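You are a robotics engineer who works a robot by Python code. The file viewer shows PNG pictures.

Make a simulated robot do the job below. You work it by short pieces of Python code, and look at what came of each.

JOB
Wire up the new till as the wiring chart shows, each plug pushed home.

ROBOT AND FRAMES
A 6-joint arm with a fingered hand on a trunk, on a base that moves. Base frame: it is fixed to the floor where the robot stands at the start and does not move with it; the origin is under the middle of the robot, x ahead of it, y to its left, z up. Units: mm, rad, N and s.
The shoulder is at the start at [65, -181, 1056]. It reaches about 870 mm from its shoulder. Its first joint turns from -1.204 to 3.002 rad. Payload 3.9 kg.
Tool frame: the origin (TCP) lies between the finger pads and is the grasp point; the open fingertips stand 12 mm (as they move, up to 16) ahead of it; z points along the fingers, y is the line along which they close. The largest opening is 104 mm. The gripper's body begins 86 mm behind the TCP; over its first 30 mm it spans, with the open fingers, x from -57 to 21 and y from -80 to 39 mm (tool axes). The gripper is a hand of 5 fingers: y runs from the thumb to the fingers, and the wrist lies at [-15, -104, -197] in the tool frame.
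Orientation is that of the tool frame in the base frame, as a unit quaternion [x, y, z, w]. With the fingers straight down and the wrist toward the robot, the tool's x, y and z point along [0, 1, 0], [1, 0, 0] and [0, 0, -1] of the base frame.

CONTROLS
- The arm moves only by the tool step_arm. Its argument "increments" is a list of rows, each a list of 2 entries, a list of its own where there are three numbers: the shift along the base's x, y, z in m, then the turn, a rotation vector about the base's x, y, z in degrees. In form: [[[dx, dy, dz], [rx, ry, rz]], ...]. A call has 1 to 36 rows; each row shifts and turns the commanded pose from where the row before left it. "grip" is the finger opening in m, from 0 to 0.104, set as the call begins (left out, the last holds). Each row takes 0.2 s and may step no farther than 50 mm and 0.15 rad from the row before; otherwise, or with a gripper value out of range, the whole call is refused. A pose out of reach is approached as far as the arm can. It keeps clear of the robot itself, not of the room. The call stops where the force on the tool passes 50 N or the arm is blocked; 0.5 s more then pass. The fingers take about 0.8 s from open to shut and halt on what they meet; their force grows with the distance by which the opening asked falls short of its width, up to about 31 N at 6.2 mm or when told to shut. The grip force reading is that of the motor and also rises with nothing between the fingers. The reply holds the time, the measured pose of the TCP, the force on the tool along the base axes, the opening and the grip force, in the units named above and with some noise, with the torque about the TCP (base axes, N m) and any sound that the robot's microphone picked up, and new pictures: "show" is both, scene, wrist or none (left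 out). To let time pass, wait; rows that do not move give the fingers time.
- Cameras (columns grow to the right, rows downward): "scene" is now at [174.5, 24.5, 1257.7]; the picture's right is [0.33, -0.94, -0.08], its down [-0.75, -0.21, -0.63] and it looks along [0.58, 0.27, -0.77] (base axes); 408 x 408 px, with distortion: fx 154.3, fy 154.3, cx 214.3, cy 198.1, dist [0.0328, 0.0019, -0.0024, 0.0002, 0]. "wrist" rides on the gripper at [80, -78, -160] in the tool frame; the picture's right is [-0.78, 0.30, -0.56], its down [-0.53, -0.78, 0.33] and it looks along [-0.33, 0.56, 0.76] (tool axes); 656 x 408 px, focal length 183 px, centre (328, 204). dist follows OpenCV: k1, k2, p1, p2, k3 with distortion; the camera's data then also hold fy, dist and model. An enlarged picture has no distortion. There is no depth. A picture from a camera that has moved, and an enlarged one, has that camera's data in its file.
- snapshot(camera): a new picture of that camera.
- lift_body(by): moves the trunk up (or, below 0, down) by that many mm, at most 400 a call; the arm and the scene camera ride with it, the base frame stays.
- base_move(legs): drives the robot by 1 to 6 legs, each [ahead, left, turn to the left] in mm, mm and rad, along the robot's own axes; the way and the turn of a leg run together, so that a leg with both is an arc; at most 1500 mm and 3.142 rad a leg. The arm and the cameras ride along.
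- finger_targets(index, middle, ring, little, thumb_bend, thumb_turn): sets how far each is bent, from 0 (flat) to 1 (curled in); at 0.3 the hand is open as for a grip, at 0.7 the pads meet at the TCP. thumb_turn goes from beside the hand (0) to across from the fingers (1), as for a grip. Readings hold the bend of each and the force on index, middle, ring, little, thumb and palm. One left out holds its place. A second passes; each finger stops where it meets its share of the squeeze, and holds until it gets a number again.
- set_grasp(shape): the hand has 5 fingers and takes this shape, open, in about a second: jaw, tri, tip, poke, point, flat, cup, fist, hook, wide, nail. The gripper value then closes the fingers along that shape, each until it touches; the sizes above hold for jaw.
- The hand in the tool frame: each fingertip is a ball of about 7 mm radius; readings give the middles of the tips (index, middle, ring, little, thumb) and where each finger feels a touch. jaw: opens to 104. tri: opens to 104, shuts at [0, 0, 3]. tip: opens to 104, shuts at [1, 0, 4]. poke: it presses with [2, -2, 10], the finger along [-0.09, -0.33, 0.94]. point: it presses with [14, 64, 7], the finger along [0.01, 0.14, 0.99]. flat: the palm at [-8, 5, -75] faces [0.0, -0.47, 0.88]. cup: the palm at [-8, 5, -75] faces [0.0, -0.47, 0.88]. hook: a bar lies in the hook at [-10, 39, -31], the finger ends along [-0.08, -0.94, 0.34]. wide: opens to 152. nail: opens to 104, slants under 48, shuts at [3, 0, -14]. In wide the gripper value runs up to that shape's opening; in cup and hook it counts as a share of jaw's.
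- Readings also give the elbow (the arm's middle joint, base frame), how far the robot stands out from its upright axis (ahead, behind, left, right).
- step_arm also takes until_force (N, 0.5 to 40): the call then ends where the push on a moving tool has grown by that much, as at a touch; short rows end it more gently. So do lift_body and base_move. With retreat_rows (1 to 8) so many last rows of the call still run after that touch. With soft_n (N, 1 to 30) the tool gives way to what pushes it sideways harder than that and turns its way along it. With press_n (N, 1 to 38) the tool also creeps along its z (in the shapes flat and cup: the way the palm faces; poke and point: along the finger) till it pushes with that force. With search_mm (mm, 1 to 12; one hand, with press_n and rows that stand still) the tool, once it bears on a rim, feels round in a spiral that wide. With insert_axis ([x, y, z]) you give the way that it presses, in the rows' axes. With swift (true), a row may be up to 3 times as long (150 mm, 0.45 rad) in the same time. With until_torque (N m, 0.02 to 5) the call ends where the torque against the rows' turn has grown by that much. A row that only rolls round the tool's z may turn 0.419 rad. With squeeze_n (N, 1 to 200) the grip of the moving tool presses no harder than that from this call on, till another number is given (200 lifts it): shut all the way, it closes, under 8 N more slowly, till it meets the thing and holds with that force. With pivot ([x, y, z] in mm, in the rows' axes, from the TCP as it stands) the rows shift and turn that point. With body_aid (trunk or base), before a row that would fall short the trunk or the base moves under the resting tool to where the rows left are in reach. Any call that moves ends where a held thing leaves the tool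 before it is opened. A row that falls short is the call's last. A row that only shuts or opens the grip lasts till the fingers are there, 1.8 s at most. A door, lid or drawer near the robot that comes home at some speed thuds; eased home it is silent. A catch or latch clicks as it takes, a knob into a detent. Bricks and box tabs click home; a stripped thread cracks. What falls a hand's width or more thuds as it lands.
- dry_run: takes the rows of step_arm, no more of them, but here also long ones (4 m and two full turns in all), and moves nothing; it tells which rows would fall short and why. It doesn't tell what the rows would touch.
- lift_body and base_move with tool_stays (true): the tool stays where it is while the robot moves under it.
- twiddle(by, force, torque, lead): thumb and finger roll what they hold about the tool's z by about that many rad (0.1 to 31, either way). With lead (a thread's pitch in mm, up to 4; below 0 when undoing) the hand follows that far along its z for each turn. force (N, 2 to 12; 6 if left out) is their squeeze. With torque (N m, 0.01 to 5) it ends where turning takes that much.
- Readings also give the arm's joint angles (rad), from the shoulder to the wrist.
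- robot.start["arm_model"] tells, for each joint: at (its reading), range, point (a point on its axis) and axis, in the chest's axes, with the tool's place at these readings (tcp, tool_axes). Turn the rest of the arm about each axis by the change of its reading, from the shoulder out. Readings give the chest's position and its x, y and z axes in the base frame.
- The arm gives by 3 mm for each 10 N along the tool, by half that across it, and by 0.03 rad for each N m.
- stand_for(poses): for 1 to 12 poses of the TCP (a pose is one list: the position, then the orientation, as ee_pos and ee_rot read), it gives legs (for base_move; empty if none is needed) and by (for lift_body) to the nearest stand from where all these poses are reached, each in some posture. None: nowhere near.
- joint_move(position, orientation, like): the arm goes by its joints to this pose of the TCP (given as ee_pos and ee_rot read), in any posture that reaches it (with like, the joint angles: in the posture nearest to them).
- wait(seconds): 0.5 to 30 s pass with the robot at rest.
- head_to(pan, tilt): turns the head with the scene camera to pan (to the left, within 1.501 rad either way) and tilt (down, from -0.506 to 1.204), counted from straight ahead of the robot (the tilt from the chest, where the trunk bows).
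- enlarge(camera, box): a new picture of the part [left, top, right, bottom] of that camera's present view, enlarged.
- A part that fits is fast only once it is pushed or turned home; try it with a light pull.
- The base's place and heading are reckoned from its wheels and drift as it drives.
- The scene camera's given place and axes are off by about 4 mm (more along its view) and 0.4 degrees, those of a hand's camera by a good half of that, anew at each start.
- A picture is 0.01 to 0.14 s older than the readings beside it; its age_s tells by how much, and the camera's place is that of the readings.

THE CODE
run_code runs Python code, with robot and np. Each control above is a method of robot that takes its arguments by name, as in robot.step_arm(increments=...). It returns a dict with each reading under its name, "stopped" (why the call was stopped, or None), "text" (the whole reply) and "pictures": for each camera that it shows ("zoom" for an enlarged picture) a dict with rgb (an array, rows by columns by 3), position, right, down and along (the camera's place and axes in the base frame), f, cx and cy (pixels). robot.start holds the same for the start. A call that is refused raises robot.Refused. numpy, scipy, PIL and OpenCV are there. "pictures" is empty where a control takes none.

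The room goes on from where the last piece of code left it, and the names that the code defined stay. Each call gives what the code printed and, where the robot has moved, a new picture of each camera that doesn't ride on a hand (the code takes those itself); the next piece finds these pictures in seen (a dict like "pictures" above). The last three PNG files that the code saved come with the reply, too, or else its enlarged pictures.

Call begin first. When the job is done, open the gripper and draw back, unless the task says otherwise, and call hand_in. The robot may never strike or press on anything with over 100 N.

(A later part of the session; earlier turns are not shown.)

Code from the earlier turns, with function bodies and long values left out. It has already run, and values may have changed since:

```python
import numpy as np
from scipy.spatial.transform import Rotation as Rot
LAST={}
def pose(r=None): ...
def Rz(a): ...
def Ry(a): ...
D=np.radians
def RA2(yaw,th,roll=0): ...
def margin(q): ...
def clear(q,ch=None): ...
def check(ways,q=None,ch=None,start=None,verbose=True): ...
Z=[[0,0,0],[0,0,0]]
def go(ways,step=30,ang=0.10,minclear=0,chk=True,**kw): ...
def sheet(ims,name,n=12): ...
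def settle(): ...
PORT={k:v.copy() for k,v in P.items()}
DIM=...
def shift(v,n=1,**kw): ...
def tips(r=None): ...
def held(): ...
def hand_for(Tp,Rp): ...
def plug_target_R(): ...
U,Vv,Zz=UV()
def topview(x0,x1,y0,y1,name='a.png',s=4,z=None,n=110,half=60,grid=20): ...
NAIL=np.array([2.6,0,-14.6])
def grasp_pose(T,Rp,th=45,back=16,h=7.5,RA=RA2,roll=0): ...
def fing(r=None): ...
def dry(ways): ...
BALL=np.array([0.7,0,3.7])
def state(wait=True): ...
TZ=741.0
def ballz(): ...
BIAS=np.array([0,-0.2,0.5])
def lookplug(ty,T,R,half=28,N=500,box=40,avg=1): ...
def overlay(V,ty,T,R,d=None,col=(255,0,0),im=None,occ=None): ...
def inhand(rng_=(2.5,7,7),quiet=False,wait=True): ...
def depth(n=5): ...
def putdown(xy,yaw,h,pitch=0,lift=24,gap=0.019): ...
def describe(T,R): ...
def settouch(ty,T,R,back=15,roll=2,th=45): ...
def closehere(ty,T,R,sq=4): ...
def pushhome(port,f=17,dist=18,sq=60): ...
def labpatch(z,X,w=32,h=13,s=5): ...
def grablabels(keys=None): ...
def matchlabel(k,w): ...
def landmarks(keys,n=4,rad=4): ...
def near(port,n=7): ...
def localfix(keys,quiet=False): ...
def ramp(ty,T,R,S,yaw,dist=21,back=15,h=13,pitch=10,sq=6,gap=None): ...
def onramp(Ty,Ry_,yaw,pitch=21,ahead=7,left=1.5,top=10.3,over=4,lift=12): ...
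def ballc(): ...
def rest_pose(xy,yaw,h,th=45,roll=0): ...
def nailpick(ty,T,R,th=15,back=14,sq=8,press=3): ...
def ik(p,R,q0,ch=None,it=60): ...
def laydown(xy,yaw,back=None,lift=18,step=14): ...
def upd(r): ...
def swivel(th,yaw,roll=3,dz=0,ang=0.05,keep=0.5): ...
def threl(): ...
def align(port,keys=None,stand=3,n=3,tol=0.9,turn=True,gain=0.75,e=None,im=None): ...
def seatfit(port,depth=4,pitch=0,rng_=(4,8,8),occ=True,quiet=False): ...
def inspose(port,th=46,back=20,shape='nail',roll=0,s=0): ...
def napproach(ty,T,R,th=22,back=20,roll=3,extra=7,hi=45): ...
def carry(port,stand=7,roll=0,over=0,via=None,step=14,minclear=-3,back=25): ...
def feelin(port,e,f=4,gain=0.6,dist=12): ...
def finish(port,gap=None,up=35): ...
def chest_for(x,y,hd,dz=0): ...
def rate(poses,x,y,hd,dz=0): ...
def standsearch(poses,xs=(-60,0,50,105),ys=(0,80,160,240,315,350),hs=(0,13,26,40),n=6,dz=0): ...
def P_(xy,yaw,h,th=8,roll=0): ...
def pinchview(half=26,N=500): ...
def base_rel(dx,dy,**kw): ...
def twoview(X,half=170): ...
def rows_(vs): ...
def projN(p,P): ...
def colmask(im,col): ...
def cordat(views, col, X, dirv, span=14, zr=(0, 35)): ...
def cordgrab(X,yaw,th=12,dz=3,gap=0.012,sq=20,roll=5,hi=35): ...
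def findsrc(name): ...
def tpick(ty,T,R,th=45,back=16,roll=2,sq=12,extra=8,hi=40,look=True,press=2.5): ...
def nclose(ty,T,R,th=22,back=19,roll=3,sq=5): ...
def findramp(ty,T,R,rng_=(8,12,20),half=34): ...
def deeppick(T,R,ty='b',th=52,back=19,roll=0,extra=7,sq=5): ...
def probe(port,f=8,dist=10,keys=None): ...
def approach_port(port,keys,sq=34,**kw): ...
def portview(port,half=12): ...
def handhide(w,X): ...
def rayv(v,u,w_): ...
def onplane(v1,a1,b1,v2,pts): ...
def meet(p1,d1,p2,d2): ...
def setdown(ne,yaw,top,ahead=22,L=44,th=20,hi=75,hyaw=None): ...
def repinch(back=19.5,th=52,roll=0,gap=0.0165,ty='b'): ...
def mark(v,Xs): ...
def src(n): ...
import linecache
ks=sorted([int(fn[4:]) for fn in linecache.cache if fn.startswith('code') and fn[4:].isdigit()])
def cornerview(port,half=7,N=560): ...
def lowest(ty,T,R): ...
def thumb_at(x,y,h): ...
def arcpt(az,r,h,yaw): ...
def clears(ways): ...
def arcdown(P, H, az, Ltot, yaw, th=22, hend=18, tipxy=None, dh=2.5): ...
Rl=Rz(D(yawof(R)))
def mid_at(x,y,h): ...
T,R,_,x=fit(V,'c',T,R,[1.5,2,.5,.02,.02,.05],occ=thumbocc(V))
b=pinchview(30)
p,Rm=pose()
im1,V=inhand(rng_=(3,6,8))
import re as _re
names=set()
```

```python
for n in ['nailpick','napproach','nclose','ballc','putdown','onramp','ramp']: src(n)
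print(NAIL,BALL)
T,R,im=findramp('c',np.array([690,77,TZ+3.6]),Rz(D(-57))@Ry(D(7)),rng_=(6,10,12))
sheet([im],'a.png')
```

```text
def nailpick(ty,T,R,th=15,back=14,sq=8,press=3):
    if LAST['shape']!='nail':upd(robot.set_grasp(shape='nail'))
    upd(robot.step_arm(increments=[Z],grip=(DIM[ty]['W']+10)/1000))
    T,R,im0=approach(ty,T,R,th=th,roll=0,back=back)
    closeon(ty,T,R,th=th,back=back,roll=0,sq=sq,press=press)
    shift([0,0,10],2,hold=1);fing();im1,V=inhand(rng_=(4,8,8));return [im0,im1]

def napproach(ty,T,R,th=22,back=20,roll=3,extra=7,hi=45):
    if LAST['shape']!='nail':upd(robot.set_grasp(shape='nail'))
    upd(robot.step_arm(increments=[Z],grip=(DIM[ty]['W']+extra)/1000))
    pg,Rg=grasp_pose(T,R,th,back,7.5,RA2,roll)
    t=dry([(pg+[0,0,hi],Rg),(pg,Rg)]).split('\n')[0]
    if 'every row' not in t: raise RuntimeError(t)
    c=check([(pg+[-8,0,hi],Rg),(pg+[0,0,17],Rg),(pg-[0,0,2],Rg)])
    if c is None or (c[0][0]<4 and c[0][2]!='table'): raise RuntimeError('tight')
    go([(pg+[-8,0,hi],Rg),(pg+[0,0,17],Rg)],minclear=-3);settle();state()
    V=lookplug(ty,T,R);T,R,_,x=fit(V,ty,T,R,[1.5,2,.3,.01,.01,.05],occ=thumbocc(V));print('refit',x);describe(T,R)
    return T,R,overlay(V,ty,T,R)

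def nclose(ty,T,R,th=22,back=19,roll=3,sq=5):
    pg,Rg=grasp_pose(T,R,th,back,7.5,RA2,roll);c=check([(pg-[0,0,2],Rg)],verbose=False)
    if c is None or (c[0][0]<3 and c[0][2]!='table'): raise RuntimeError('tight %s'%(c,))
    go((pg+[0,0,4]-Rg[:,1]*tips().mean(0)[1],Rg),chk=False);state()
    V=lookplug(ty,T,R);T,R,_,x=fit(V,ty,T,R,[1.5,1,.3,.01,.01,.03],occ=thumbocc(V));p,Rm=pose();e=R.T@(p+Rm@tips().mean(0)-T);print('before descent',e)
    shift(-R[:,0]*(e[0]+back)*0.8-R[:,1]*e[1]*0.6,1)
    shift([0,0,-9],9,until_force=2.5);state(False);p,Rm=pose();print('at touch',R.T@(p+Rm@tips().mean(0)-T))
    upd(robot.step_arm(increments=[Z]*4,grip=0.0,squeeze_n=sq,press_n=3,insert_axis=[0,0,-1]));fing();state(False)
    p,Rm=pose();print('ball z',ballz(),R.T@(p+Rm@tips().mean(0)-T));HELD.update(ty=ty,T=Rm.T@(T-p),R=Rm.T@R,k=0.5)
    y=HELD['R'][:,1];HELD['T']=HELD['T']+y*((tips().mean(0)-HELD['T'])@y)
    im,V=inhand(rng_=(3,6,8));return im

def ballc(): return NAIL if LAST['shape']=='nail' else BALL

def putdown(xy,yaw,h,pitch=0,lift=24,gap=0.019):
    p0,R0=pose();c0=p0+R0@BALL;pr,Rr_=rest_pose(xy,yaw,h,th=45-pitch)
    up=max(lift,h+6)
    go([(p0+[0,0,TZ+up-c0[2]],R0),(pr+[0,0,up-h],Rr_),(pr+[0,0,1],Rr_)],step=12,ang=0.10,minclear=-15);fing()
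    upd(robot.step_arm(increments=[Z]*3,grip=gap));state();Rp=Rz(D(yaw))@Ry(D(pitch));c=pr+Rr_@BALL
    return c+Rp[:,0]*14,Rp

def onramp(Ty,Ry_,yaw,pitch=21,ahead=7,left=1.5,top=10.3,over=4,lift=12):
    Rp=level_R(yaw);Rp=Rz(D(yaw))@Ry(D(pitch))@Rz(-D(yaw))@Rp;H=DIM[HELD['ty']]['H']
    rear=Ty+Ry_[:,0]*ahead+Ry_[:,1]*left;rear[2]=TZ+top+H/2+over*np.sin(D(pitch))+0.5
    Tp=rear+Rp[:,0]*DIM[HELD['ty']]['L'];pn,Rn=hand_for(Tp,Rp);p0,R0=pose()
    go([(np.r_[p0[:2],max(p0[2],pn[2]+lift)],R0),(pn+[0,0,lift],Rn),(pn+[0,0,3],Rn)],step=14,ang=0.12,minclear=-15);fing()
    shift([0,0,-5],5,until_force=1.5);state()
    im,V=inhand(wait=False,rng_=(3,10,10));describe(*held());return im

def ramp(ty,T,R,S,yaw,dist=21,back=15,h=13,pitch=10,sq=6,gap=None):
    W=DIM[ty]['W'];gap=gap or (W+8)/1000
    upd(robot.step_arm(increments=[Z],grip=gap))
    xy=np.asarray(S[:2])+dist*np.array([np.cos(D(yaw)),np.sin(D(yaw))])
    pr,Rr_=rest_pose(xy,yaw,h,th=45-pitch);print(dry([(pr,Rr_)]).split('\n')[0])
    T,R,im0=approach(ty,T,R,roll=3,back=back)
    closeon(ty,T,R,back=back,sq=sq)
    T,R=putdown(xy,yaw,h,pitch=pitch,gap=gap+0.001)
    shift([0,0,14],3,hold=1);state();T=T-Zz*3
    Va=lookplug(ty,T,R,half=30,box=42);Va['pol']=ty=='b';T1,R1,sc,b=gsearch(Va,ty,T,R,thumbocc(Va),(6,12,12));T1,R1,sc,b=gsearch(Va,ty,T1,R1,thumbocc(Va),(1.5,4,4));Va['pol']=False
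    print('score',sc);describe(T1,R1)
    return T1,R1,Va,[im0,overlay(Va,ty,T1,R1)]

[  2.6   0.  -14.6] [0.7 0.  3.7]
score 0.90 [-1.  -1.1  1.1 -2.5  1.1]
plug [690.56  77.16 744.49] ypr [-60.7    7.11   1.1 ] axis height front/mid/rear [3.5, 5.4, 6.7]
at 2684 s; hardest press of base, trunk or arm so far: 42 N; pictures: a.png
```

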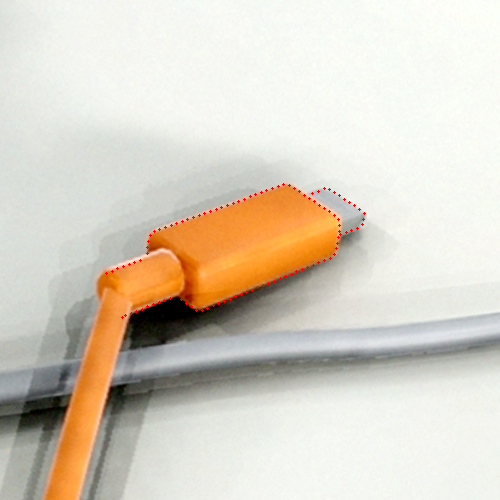

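```python
for n in ['napproach','nclose','nailpick','tpick','closehere','laydown','inhand','threl','carry','tiperr','align','feelin','probe','pushhome','finish']:
    try:
        src(n)
    except Exception as e:
        print(n,'ERR',e)
```

```text
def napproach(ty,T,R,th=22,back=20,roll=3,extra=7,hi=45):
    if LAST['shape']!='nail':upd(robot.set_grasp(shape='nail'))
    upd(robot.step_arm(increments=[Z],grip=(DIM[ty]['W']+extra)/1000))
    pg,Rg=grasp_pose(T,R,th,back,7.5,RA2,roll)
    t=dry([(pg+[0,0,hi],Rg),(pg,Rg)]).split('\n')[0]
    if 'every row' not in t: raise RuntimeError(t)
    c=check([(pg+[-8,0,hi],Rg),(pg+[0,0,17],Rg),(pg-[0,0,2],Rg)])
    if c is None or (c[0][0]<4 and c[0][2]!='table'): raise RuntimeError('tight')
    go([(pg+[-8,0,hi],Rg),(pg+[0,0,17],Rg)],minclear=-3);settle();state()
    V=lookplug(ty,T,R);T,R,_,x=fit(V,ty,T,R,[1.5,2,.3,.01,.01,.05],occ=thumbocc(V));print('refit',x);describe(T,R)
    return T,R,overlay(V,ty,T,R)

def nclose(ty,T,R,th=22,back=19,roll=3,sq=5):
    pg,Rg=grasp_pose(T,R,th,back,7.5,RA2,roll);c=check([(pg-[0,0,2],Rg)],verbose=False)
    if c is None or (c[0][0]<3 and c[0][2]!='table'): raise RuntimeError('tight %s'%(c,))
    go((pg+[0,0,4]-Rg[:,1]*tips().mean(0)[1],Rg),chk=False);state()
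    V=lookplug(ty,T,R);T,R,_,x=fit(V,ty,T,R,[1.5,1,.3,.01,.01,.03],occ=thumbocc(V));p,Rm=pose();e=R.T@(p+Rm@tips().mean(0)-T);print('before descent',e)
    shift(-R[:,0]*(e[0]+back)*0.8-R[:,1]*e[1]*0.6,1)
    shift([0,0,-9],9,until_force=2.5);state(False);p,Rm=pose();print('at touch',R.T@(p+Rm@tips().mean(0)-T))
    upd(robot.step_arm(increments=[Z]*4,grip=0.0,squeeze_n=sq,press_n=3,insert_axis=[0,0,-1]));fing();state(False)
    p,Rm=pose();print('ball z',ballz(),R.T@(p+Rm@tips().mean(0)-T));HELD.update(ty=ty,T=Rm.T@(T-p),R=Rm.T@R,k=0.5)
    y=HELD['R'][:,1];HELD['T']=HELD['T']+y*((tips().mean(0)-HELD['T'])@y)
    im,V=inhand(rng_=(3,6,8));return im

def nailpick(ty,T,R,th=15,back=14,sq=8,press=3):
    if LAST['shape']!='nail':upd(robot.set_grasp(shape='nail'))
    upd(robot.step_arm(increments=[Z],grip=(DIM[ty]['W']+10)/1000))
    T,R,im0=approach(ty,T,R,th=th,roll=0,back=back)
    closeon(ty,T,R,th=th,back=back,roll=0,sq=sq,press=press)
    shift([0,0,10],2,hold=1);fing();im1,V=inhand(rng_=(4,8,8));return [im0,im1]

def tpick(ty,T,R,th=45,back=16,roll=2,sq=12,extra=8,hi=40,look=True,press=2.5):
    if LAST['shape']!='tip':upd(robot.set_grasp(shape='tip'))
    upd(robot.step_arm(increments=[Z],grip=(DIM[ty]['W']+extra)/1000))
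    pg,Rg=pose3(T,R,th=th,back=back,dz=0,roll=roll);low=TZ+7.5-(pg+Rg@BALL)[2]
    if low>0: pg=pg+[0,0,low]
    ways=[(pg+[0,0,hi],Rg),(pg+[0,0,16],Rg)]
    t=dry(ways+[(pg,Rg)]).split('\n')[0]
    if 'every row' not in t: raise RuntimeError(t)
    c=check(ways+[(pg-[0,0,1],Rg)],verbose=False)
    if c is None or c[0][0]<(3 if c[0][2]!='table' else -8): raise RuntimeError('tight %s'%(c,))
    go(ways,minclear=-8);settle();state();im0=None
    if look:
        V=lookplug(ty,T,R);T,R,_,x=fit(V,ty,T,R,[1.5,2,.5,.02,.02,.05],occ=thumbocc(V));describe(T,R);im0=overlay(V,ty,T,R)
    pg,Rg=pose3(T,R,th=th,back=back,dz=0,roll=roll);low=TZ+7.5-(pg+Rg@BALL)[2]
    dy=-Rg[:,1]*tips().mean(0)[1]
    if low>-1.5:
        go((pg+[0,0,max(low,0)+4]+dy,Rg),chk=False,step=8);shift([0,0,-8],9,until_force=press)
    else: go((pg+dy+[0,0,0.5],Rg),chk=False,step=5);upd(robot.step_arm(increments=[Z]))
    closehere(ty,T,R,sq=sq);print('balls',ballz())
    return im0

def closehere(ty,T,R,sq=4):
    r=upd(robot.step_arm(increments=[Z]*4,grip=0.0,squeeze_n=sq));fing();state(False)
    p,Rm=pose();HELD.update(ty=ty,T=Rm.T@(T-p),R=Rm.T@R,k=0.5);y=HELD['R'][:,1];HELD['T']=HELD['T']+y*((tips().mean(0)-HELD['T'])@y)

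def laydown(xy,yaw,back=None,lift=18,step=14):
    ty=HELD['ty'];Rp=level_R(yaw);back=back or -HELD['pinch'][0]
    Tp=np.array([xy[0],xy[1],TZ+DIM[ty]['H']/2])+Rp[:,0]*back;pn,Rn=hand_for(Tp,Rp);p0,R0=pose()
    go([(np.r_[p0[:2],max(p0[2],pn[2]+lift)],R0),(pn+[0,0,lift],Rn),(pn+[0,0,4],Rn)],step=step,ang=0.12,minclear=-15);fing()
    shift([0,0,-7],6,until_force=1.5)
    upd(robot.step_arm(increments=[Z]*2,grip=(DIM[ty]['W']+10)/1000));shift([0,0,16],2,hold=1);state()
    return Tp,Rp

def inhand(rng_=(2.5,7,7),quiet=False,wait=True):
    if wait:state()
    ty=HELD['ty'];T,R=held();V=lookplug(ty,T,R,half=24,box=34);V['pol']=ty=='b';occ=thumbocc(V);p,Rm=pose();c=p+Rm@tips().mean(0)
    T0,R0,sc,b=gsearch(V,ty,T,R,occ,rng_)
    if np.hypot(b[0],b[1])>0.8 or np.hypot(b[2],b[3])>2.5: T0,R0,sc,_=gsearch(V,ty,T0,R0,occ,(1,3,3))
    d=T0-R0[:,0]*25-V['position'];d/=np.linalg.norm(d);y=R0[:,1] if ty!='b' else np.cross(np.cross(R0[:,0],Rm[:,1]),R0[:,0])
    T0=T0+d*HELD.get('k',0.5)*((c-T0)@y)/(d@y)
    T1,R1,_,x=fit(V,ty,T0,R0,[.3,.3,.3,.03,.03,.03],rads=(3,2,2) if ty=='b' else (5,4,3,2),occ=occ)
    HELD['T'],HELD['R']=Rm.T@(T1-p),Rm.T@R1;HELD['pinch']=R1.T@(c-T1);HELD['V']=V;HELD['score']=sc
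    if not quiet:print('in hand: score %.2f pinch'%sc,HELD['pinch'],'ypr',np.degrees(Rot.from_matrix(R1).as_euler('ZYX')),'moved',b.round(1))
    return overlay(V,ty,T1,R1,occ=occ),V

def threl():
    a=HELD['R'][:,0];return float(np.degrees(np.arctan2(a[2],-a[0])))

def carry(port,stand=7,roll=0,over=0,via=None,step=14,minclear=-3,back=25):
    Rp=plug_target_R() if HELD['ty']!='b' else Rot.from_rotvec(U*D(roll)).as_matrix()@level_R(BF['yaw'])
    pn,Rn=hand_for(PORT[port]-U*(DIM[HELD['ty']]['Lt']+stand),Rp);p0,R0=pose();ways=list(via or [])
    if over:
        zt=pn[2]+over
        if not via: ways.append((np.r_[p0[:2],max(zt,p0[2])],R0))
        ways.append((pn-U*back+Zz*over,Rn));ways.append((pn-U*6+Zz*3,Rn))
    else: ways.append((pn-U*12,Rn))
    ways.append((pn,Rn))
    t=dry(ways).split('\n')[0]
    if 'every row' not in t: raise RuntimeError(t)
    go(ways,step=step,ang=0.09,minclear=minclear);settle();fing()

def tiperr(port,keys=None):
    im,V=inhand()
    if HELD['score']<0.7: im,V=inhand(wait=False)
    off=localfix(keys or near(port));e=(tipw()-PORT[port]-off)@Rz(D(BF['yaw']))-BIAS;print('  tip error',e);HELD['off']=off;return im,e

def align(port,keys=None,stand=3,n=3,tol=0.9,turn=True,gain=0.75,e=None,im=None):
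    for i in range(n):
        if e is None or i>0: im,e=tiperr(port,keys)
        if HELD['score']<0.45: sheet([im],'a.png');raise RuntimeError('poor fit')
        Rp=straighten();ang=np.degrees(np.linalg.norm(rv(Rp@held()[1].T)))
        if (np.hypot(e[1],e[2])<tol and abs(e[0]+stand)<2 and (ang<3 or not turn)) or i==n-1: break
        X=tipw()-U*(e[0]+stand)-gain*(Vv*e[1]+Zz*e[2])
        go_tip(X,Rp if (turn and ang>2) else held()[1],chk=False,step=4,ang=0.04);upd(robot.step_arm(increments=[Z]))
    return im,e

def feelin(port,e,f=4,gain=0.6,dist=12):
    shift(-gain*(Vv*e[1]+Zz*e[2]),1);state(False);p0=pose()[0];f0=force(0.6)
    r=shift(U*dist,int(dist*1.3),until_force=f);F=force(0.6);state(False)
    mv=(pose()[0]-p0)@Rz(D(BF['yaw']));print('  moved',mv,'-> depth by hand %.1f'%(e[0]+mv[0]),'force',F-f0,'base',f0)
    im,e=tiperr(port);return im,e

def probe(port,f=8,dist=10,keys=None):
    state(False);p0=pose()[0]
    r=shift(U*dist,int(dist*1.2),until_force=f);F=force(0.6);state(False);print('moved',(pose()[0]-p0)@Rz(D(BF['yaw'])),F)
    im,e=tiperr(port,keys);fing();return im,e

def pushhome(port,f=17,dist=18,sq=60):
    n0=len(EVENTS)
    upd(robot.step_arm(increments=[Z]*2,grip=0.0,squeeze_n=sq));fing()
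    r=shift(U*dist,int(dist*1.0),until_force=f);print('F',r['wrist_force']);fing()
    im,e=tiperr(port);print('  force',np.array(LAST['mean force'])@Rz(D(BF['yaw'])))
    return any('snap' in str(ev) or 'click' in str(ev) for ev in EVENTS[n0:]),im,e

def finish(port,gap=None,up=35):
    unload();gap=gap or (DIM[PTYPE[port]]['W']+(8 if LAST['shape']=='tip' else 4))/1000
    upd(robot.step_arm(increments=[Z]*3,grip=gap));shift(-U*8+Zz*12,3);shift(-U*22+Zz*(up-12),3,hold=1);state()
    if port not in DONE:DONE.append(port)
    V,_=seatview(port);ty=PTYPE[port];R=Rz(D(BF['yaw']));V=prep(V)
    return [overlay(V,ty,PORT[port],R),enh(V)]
at 2684 s; hardest press of base, trunk or arm so far: 42 N; pictures: none, as the robot has not moved
```

```python
for n in ['grasp_pose','pose3','benchmap','topview','cordgrab','arcdown','setdown','lookplug','findplug','deeppick','check','inspose','rate']:
    try:
        src(n)
    except Exception as e:
        print(n,'ERR',e)
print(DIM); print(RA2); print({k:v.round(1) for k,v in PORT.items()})
_=state()
V=lookplug('c',T,R)
sheet([overlay(V,'c',T,R)],'a.png')
from PIL import Image
Image.fromarray(LAST['w']['rgb']).resize((1312,816)).save('b.png')
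```

```text
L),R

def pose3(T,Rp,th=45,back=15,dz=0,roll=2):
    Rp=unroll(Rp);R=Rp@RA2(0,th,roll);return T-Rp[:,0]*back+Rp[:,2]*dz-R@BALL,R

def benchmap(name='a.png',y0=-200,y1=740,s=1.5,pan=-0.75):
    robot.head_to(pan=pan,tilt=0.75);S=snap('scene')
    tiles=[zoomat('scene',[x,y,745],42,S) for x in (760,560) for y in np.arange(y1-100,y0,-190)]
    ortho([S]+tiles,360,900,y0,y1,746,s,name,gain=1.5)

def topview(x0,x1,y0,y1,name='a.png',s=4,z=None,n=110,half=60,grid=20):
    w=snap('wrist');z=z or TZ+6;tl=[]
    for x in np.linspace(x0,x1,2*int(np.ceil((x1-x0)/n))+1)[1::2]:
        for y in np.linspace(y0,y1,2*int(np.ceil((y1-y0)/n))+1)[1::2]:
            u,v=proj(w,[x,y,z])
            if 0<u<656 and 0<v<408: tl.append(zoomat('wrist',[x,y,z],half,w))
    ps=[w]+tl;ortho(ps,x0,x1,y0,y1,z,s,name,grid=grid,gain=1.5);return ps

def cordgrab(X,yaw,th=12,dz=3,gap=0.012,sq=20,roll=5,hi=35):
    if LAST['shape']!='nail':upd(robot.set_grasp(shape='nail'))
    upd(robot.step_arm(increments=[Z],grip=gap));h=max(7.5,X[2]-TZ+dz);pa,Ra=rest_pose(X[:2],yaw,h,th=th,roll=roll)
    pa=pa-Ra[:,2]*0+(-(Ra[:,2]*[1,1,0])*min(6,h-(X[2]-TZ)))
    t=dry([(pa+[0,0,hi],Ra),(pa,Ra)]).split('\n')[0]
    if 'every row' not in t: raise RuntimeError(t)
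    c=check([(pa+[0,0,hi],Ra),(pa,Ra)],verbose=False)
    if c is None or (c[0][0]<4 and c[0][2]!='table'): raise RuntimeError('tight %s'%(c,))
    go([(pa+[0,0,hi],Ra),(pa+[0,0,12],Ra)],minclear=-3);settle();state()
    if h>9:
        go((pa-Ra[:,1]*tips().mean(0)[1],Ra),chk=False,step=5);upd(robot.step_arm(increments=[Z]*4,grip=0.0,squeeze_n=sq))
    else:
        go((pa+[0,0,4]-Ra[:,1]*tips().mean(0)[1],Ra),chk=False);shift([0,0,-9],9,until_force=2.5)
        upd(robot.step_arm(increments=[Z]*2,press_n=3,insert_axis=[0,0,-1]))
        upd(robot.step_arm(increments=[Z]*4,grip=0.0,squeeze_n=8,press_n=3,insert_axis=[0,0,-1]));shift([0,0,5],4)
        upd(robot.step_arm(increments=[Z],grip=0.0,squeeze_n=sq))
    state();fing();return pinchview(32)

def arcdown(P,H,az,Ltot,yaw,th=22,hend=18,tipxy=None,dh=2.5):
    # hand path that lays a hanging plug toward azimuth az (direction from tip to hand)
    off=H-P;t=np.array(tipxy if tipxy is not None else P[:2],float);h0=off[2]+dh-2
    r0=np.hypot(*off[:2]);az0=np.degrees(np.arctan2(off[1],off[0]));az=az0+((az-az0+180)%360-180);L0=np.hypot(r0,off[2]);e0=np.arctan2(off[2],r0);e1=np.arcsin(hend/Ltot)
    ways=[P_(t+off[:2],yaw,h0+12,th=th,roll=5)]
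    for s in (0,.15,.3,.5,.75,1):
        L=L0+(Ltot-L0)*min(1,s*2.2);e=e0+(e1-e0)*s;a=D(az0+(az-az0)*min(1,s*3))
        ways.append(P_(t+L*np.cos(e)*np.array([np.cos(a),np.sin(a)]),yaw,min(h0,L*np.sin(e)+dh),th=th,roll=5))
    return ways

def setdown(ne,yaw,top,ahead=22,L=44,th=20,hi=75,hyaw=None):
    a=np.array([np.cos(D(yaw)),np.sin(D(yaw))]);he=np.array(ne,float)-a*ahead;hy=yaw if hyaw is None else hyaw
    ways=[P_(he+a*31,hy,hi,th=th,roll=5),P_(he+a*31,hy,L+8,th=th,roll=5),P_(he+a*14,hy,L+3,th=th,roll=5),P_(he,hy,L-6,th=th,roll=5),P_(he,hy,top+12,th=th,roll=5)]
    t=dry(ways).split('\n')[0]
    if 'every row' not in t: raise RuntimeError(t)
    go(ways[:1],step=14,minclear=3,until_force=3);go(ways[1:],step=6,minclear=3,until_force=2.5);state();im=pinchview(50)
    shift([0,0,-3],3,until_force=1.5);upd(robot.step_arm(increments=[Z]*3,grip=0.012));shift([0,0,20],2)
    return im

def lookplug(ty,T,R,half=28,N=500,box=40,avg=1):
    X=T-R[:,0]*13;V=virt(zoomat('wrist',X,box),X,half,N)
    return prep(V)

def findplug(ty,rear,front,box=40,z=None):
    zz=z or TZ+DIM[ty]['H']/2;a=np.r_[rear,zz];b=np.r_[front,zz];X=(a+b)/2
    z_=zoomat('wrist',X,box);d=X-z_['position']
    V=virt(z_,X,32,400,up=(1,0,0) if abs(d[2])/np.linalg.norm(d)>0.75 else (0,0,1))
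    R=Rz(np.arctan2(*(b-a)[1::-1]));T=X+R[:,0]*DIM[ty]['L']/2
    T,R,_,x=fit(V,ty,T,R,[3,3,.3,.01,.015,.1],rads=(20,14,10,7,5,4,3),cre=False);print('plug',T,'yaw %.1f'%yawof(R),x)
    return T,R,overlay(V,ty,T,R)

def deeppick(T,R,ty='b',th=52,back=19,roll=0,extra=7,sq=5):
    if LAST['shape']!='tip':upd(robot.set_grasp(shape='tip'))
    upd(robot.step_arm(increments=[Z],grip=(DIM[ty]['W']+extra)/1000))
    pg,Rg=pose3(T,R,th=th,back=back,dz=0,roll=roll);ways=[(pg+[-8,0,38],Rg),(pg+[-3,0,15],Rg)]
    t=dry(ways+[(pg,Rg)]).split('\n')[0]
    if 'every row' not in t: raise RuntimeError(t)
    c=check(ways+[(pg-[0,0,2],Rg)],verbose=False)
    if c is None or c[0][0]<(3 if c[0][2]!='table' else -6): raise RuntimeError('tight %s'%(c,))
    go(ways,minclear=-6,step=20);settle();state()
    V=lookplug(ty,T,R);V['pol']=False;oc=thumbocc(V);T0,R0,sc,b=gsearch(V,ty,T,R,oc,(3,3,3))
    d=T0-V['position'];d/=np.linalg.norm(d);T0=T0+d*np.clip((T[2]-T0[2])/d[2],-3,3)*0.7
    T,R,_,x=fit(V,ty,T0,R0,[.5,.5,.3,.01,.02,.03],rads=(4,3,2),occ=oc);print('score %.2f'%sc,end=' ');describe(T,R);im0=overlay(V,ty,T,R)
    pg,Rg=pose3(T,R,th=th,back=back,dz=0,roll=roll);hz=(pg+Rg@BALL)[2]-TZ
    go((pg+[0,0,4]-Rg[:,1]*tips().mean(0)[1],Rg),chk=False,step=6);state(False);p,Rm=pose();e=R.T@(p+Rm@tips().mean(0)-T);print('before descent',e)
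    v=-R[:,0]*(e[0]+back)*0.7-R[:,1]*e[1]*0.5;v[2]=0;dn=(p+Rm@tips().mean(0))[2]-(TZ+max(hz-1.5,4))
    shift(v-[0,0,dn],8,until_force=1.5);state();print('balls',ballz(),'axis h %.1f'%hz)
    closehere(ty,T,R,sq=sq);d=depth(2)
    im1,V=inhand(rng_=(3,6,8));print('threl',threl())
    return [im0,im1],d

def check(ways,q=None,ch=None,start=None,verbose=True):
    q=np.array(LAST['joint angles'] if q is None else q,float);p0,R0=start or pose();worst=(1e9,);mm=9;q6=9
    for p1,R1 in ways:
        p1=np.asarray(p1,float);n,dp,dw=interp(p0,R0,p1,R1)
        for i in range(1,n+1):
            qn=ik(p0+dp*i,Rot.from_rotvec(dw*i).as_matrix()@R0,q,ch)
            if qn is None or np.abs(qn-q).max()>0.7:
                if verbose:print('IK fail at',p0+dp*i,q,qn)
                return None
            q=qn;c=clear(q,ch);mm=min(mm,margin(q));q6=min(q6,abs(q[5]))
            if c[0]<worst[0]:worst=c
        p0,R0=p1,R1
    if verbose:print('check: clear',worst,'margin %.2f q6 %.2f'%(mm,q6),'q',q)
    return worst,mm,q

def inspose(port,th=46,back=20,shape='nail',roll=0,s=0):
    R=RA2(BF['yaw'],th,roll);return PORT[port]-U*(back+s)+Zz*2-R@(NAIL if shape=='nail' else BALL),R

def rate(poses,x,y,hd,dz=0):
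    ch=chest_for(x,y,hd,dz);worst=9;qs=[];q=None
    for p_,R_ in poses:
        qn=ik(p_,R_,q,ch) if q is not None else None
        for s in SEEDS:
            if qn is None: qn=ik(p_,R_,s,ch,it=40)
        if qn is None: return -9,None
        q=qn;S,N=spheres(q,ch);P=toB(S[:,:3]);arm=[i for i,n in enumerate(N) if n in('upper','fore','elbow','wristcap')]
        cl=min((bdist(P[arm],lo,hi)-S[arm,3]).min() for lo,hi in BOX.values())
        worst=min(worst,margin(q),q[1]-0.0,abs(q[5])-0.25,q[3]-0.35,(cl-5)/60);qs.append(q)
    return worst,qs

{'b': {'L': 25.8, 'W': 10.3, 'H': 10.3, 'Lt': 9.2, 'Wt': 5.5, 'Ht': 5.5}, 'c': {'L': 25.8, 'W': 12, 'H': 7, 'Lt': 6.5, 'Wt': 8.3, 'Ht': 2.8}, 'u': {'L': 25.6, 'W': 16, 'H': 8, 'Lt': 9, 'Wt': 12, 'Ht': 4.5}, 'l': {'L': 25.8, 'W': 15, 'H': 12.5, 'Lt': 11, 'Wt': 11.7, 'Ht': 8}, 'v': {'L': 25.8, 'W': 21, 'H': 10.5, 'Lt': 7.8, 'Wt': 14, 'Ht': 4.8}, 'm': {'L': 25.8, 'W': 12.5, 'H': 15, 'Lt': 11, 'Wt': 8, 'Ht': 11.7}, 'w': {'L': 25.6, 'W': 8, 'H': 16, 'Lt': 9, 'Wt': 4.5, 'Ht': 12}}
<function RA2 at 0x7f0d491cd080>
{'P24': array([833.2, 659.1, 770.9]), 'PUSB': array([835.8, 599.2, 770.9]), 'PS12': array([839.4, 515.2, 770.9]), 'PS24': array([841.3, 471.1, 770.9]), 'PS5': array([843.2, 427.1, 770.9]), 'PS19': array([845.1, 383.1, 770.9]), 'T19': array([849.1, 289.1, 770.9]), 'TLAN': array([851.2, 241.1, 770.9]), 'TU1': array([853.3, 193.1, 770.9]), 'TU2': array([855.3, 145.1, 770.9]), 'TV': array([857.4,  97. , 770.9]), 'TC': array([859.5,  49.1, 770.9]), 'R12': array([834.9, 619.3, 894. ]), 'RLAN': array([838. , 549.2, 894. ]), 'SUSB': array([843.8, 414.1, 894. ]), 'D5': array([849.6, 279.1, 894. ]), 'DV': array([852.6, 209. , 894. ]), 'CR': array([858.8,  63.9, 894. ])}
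at 2684 s; hardest press of base, trunk or arm so far: 42 N; pictures: scene, a.png, b.png
```

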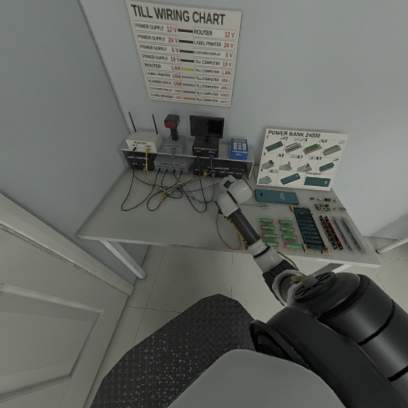

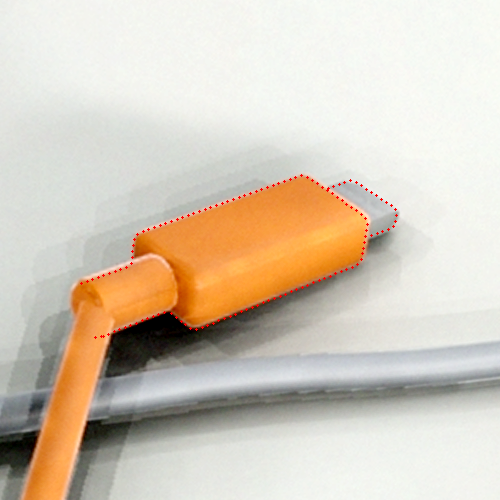

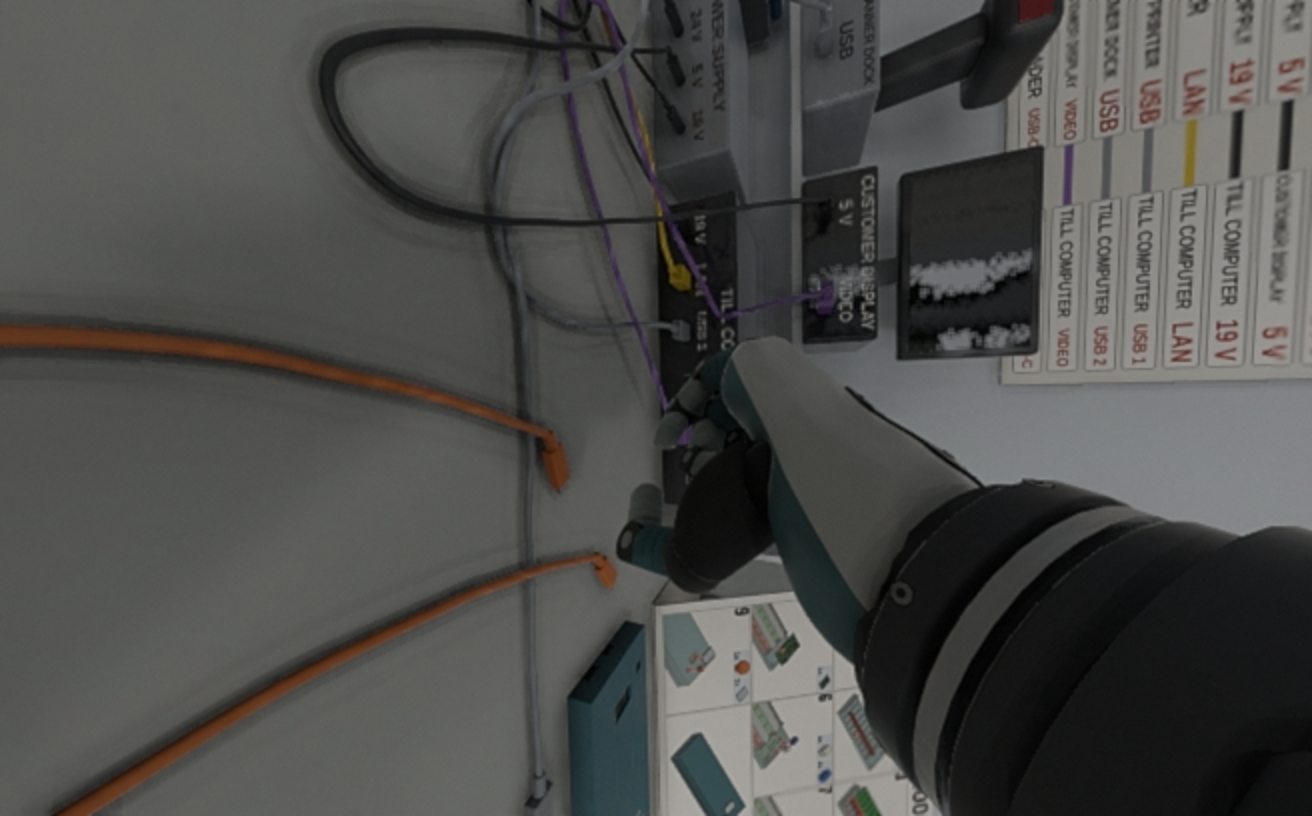

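```python
for n in ['grasp_pose','RA2','check','cordgrab','P_','depth','fing','ballz']:
    try:
        src(n)
    except Exception as e:
        print(n,'ERR',e)
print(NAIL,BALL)
```

```text
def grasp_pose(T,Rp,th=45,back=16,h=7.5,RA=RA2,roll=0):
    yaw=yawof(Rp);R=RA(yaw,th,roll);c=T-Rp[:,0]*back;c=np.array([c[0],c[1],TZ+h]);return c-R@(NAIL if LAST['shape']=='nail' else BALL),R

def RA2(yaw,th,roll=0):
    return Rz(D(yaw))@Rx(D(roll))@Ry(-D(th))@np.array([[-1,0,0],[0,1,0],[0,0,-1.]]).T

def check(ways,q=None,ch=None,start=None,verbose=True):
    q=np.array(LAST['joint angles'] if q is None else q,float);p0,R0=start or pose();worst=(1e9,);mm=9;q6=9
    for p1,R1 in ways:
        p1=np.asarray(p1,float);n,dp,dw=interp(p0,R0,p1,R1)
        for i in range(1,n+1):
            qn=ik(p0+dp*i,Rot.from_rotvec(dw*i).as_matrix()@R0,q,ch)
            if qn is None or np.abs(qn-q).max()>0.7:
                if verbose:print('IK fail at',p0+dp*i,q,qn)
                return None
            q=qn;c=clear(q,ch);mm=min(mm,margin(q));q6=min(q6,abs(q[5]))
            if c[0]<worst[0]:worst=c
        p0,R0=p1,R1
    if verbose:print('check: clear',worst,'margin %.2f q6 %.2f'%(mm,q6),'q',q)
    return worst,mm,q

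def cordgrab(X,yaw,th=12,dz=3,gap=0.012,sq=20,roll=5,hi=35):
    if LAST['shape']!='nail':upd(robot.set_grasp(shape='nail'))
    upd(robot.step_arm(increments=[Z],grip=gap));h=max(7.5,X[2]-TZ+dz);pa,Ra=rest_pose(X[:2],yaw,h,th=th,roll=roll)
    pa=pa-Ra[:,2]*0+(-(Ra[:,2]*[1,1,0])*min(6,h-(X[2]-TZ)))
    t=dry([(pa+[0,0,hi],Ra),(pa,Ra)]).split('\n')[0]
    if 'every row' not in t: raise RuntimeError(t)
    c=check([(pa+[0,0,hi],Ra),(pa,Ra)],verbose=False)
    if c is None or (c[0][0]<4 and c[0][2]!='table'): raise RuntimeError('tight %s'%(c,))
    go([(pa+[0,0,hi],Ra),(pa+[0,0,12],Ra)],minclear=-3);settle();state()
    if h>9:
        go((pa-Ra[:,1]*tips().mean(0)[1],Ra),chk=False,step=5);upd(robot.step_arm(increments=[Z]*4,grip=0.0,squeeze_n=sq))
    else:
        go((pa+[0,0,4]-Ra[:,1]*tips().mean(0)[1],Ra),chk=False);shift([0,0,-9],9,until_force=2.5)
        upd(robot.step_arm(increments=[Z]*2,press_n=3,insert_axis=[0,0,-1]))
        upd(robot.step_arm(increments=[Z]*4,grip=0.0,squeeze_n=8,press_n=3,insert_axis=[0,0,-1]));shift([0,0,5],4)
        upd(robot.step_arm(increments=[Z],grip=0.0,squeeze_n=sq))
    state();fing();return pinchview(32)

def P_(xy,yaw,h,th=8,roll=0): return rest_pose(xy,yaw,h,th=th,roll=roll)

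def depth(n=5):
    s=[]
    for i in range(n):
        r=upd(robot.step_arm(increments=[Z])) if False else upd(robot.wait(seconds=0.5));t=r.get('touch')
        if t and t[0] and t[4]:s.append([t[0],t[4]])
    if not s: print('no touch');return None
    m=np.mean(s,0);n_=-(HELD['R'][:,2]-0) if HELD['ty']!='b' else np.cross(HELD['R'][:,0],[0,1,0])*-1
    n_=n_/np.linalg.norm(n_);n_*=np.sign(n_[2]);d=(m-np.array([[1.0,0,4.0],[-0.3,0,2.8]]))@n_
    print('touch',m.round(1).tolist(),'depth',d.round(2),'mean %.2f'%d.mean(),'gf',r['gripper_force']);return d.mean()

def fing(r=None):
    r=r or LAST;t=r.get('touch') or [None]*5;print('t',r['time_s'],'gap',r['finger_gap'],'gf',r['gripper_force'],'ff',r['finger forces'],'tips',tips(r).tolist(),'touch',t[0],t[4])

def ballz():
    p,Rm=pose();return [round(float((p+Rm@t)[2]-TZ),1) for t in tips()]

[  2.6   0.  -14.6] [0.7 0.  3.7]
at 2684 s; hardest press of base, trunk or arm so far: 42 N; pictures: none, as the robot has not moved
```

```python
q0=np.array(LAST['joint angles'])
for port in ['TC','CR']:
  for back in (14,17,20):
    for th in (25,30,35,40,45):
        p_,R_=inspose(port,th=th,back=back,shape='nail',roll=3)
        q=ik(p_,R_,q0,None,it=60)
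        print(port,back,th,None if q is None else (clear(q,None),round(margin(q),2)))
for th in (22,30,36,42,47):
    pg,Rg=grasp_pose(T,R,th,16,7.5,RA2,3);q=ik(pg,Rg,q0,None,it=60);print(th,None if q is None else (clear(q,None),round(margin(q),2)))
src('clear');src('spheres')
```

```text
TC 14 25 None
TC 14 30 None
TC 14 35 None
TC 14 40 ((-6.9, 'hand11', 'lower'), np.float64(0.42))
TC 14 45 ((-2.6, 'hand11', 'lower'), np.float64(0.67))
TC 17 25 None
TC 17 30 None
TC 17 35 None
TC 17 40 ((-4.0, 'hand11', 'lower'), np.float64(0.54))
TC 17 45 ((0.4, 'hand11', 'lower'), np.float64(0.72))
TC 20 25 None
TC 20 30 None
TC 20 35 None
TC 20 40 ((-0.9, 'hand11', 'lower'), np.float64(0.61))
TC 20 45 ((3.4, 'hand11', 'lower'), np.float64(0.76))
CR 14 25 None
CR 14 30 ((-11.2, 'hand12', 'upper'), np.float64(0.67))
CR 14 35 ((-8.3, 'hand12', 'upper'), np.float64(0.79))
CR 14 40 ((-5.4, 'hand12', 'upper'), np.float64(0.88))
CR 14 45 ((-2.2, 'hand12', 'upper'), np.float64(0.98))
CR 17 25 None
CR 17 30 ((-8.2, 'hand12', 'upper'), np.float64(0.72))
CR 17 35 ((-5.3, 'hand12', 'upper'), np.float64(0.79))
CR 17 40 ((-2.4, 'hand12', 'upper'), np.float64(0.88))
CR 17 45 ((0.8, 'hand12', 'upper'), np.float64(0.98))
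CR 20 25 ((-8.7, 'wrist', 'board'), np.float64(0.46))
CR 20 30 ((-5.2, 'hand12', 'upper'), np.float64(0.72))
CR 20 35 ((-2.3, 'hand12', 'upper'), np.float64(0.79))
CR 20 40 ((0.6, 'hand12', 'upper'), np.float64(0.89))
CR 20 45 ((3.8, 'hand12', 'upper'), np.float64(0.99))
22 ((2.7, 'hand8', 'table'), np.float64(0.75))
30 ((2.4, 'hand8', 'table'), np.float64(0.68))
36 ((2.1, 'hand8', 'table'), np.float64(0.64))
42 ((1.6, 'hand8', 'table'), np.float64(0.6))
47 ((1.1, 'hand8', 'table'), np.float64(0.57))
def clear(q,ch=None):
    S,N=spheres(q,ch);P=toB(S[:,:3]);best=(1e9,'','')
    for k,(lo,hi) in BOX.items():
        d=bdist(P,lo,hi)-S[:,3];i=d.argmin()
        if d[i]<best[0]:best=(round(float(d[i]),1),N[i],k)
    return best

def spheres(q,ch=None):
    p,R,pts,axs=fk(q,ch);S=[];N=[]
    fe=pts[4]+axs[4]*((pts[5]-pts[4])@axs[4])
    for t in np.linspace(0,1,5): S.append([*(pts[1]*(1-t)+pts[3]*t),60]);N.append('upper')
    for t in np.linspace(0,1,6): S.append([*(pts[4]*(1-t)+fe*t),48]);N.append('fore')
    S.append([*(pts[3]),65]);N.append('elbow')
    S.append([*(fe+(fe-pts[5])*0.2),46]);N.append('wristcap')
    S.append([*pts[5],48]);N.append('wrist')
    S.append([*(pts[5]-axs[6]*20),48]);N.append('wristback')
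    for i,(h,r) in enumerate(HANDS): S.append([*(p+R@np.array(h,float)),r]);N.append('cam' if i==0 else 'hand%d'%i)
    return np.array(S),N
at 2684 s; hardest press of base, trunk or arm so far: 42 N; pictures: none, as the robot has not moved
```

```python
T,R,im=napproach('c',T,R,th=42,back=18,roll=3,extra=8)
sheet([im,pinchview(40)],'a.png');print(ballz())
```

```text
check: clear (-0.4, 'hand8', 'table') margin 0.59 q6 1.06 q [ 0.32  0.19  0.    1.46 -0.59 -1.06  0.07]
refit [-0.25 -0.01 -0.25 -0.01  0.    0.  ]
plug [690.43  77.4  744.27] ypr [-60.66   7.15   0.54] axis height front/mid/rear [3.3, 5.1, 6.5]
[23.9, 22.5]
at 2687 s; hardest press of base, trunk or arm so far: 42 N; pictures: scene, a.png
```

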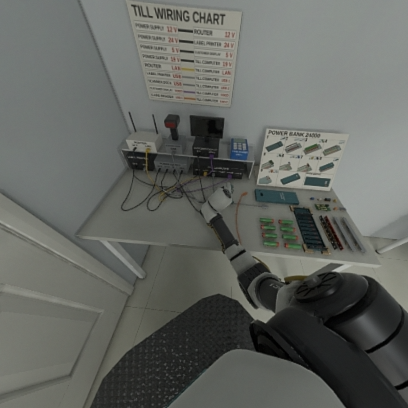

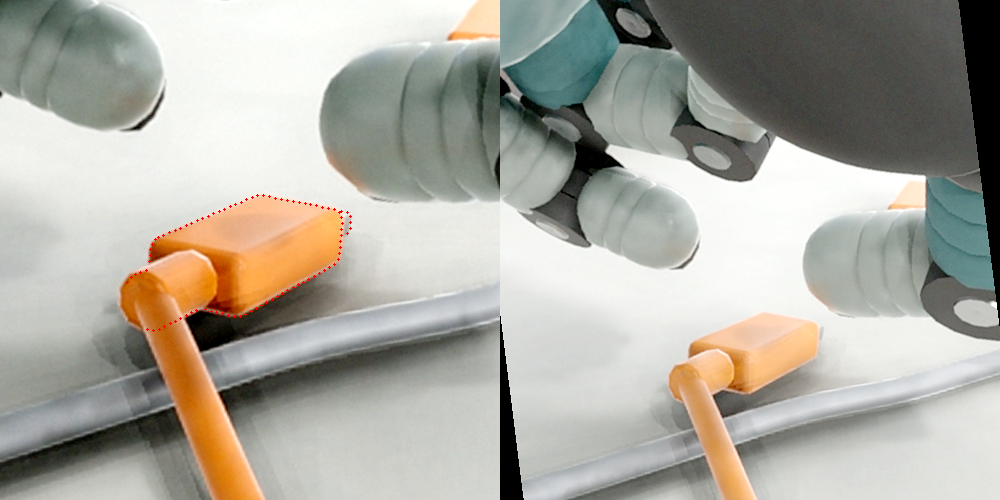

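```python
im=nclose('c',T,R,th=42,back=18,roll=3,sq=5)
sheet([im,pinchview(30)],'a.png');print(ballz(),threl())
```

```text
before descent [-17.7    0.1    6.22]
  >> 2690.1 stopped in row 4: the force on the tool changed by as much as was asked; the commanded pos {}
at touch [-21.08   1.09   4.06]
t 2692.0 gap 3.9 gf 5.1 ff [6.2, 0.0, 0.0, 0.0, 6.4, 0.1] tips [[2.8, 7.8, -11.9], [1.4, -14.6, -13.8]] touch [1.7, 3.0, -6.8] [1.0, -9.1, -7.1]
ball z [9.8, 11.0] [-19.35  -1.72   5.02]
in hand: score 0.85 pinch [-16.74  -0.84   4.79] ypr [-56.02   4.36 -10.38] moved [ 0.8  0.3 -3.8  2.9 -8.4]
[9.8, 10.9] 46.47240841373661
at 2693 s; hardest press of base, trunk or arm so far: 42 N; pictures: scene, a.png
```

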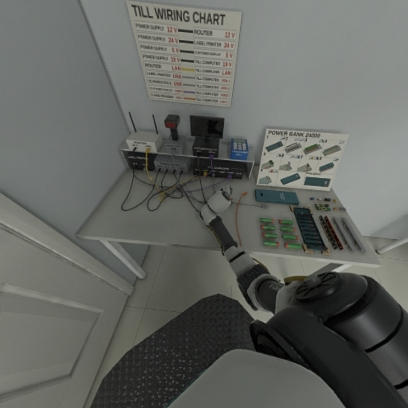

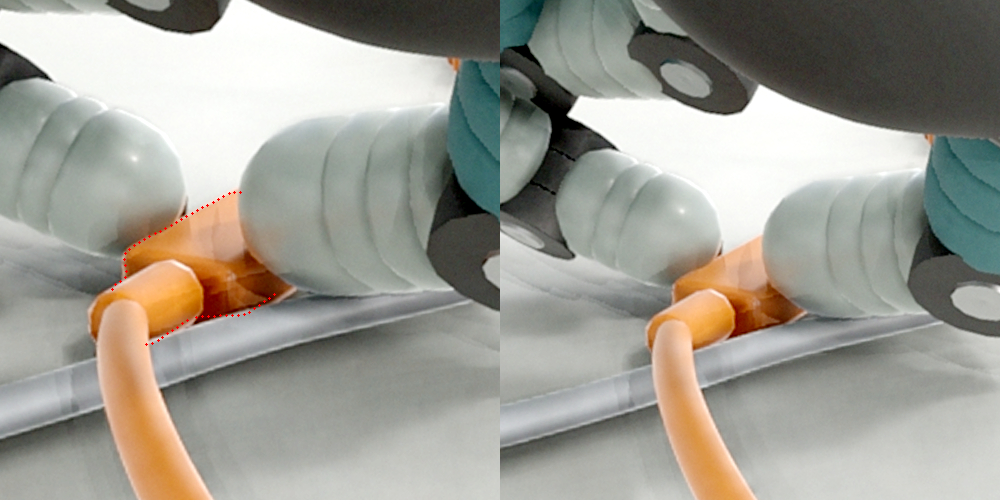

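```python
shift([0,0,8],4,hold=1);fing();im,V=inhand(rng_=(3,6,10));print(threl(),ballz())
sheet([im,pinchview(30)],'a.png')
```

```text
t 2693.9 gap 3.2 gf 2.8 ff [3.9, 0.0, 0.0, 0.0, 3.9, 0.1] tips [[4.1, 6.9, -12.4], [1.4, -14.6, -13.8]] touch [2.5, 3.2, -8.6] [3.9, -8.9, -6.7]
in hand: score 0.77 pinch [-17.14   0.32   6.71] ypr [-51.06   6.35   8.23] moved [0.6 1.7 1.5 6.5 7.6]
48.84032010814259 [16.5, 18.1]
at 2694 s; hardest press of base, trunk or arm so far: 42 N; pictures: scene, a.png
```

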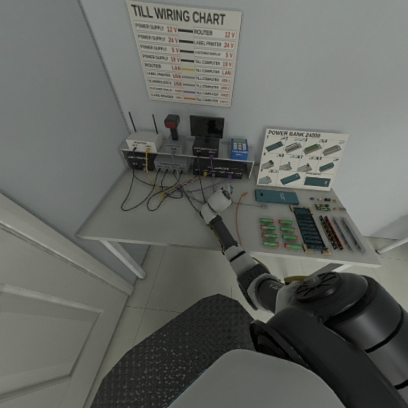

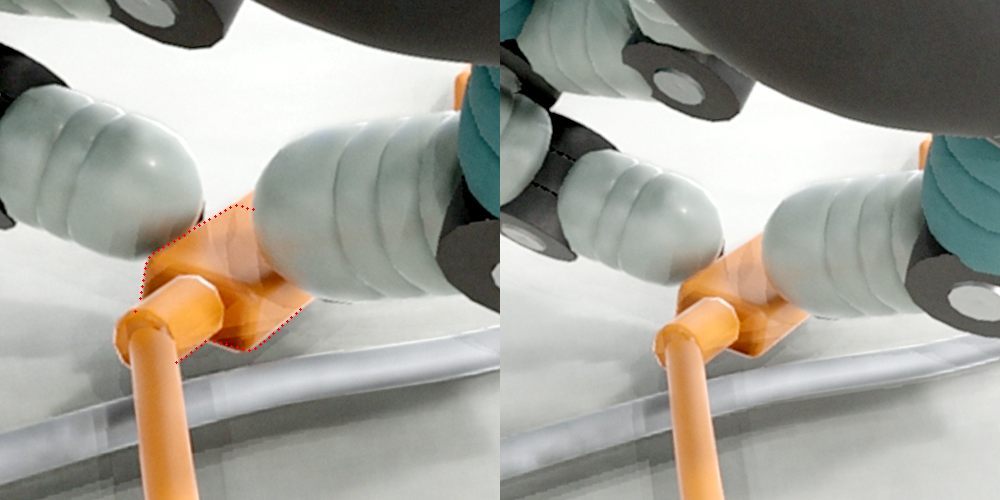

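```python
ims=[]
for sq in (8,12):
    upd(robot.step_arm(increments=[Z]*3,grip=0.0,squeeze_n=sq));_=state();fing()
    im,V=inhand(rng_=(2.5,6,10));ims.append(im);print(threl())
    if abs(tips()[0][1]-tips()[1][1])<17: break
sheet(ims,'a.png')
```

```text
t 2695.6 gap 3.2 gf 3.7 ff [3.9, 0.0, 0.0, 0.0, 3.9, 0.0] tips [[4.1, 6.9, -12.4], [1.4, -14.6, -13.8]] touch [3.4, 2.6, -8.2] [3.6, -9.1, -7.4]
in hand: score 0.87 pinch [-17.85   0.28   6.92] ypr [-51.3    6.19   9.31] moved [ 0.  -0.   1.3  0.8  0.8]
48.651136971302336
t 2697.3 gap 3.2 gf 5.4 ff [5.4, 0.1, 0.0, 0.1, 5.5, 0.0] tips [[4.0, 8.3, -12.5], [3.2, -14.3, -14.2]] touch [6.2, 2.9, -7.1] [3.9, -8.6, -7.7]
in hand: score 0.83 pinch [-21.17   0.48   7.49] ypr [-47.77   8.87  11.62] moved [-0.1  0.   3.7  2.7 -0.1]
51.66515166746208
at 2698 s; hardest press of base, trunk or arm so far: 42 N; pictures: scene, a.png
```

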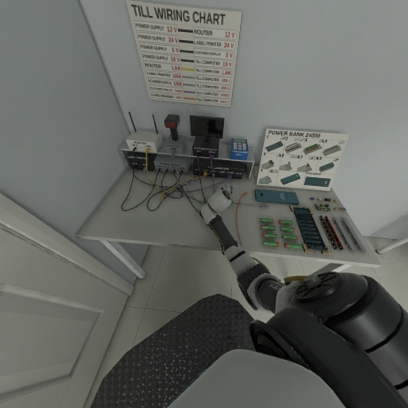

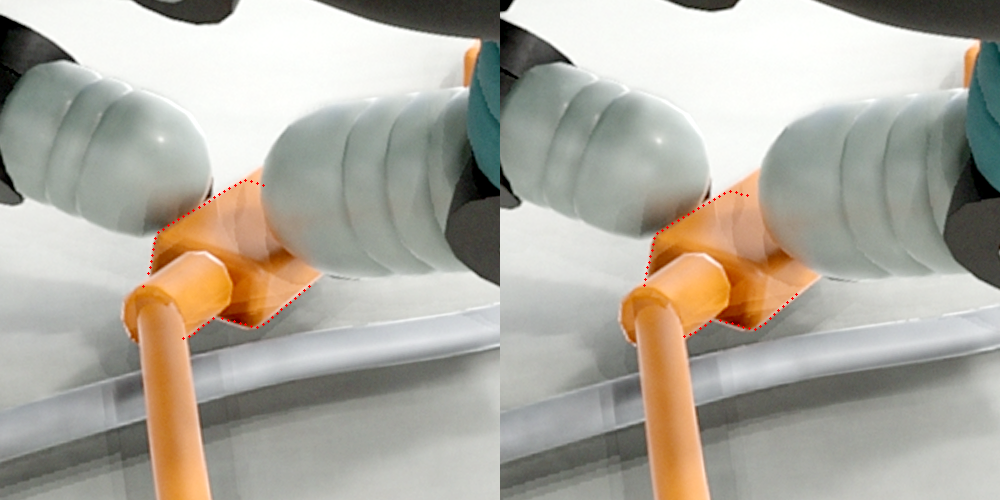

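```python
src('plug_target_R');src('straighten');src('near');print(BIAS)
Tn,Rn_=held()
Rp=plug_target_R()
pn,Rn=hand_for(PORT['TC']-U*(6.5+40),Rp)
print('hand ypr',np.degrees(Rot.from_matrix(Rn@np.diag([-1,1,-1])).as_euler('ZYX')))
pf,Rf=hand_for(PORT['TC'],Rp)
p0,R0=pose()
ways=[(p0+[0,0,8],R0),(pn,Rn)]
print(dry(ways+[(pf,Rf)]).split('\n')[0]);print(check(ways));print(check(ways+[(pf,Rf)]))
```

```text
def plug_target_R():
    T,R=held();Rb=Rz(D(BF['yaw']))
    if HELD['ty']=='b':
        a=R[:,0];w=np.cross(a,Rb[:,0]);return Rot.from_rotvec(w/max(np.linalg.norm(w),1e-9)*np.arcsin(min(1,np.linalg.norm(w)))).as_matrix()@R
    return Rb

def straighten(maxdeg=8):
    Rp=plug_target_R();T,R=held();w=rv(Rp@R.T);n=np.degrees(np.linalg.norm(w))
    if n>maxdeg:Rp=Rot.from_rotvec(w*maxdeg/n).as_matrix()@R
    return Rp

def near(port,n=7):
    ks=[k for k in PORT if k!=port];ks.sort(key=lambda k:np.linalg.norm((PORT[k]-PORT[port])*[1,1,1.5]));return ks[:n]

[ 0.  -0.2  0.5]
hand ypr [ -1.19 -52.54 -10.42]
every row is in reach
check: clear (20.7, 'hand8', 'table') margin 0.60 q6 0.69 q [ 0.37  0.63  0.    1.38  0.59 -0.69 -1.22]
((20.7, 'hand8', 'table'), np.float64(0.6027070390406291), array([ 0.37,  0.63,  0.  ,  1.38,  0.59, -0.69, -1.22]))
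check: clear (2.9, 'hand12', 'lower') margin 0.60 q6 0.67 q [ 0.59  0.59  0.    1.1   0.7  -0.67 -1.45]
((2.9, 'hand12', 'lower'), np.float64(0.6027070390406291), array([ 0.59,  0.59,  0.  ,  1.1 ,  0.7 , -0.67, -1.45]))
at 2698 s; hardest press of base, trunk or arm so far: 42 N; pictures: scene
```

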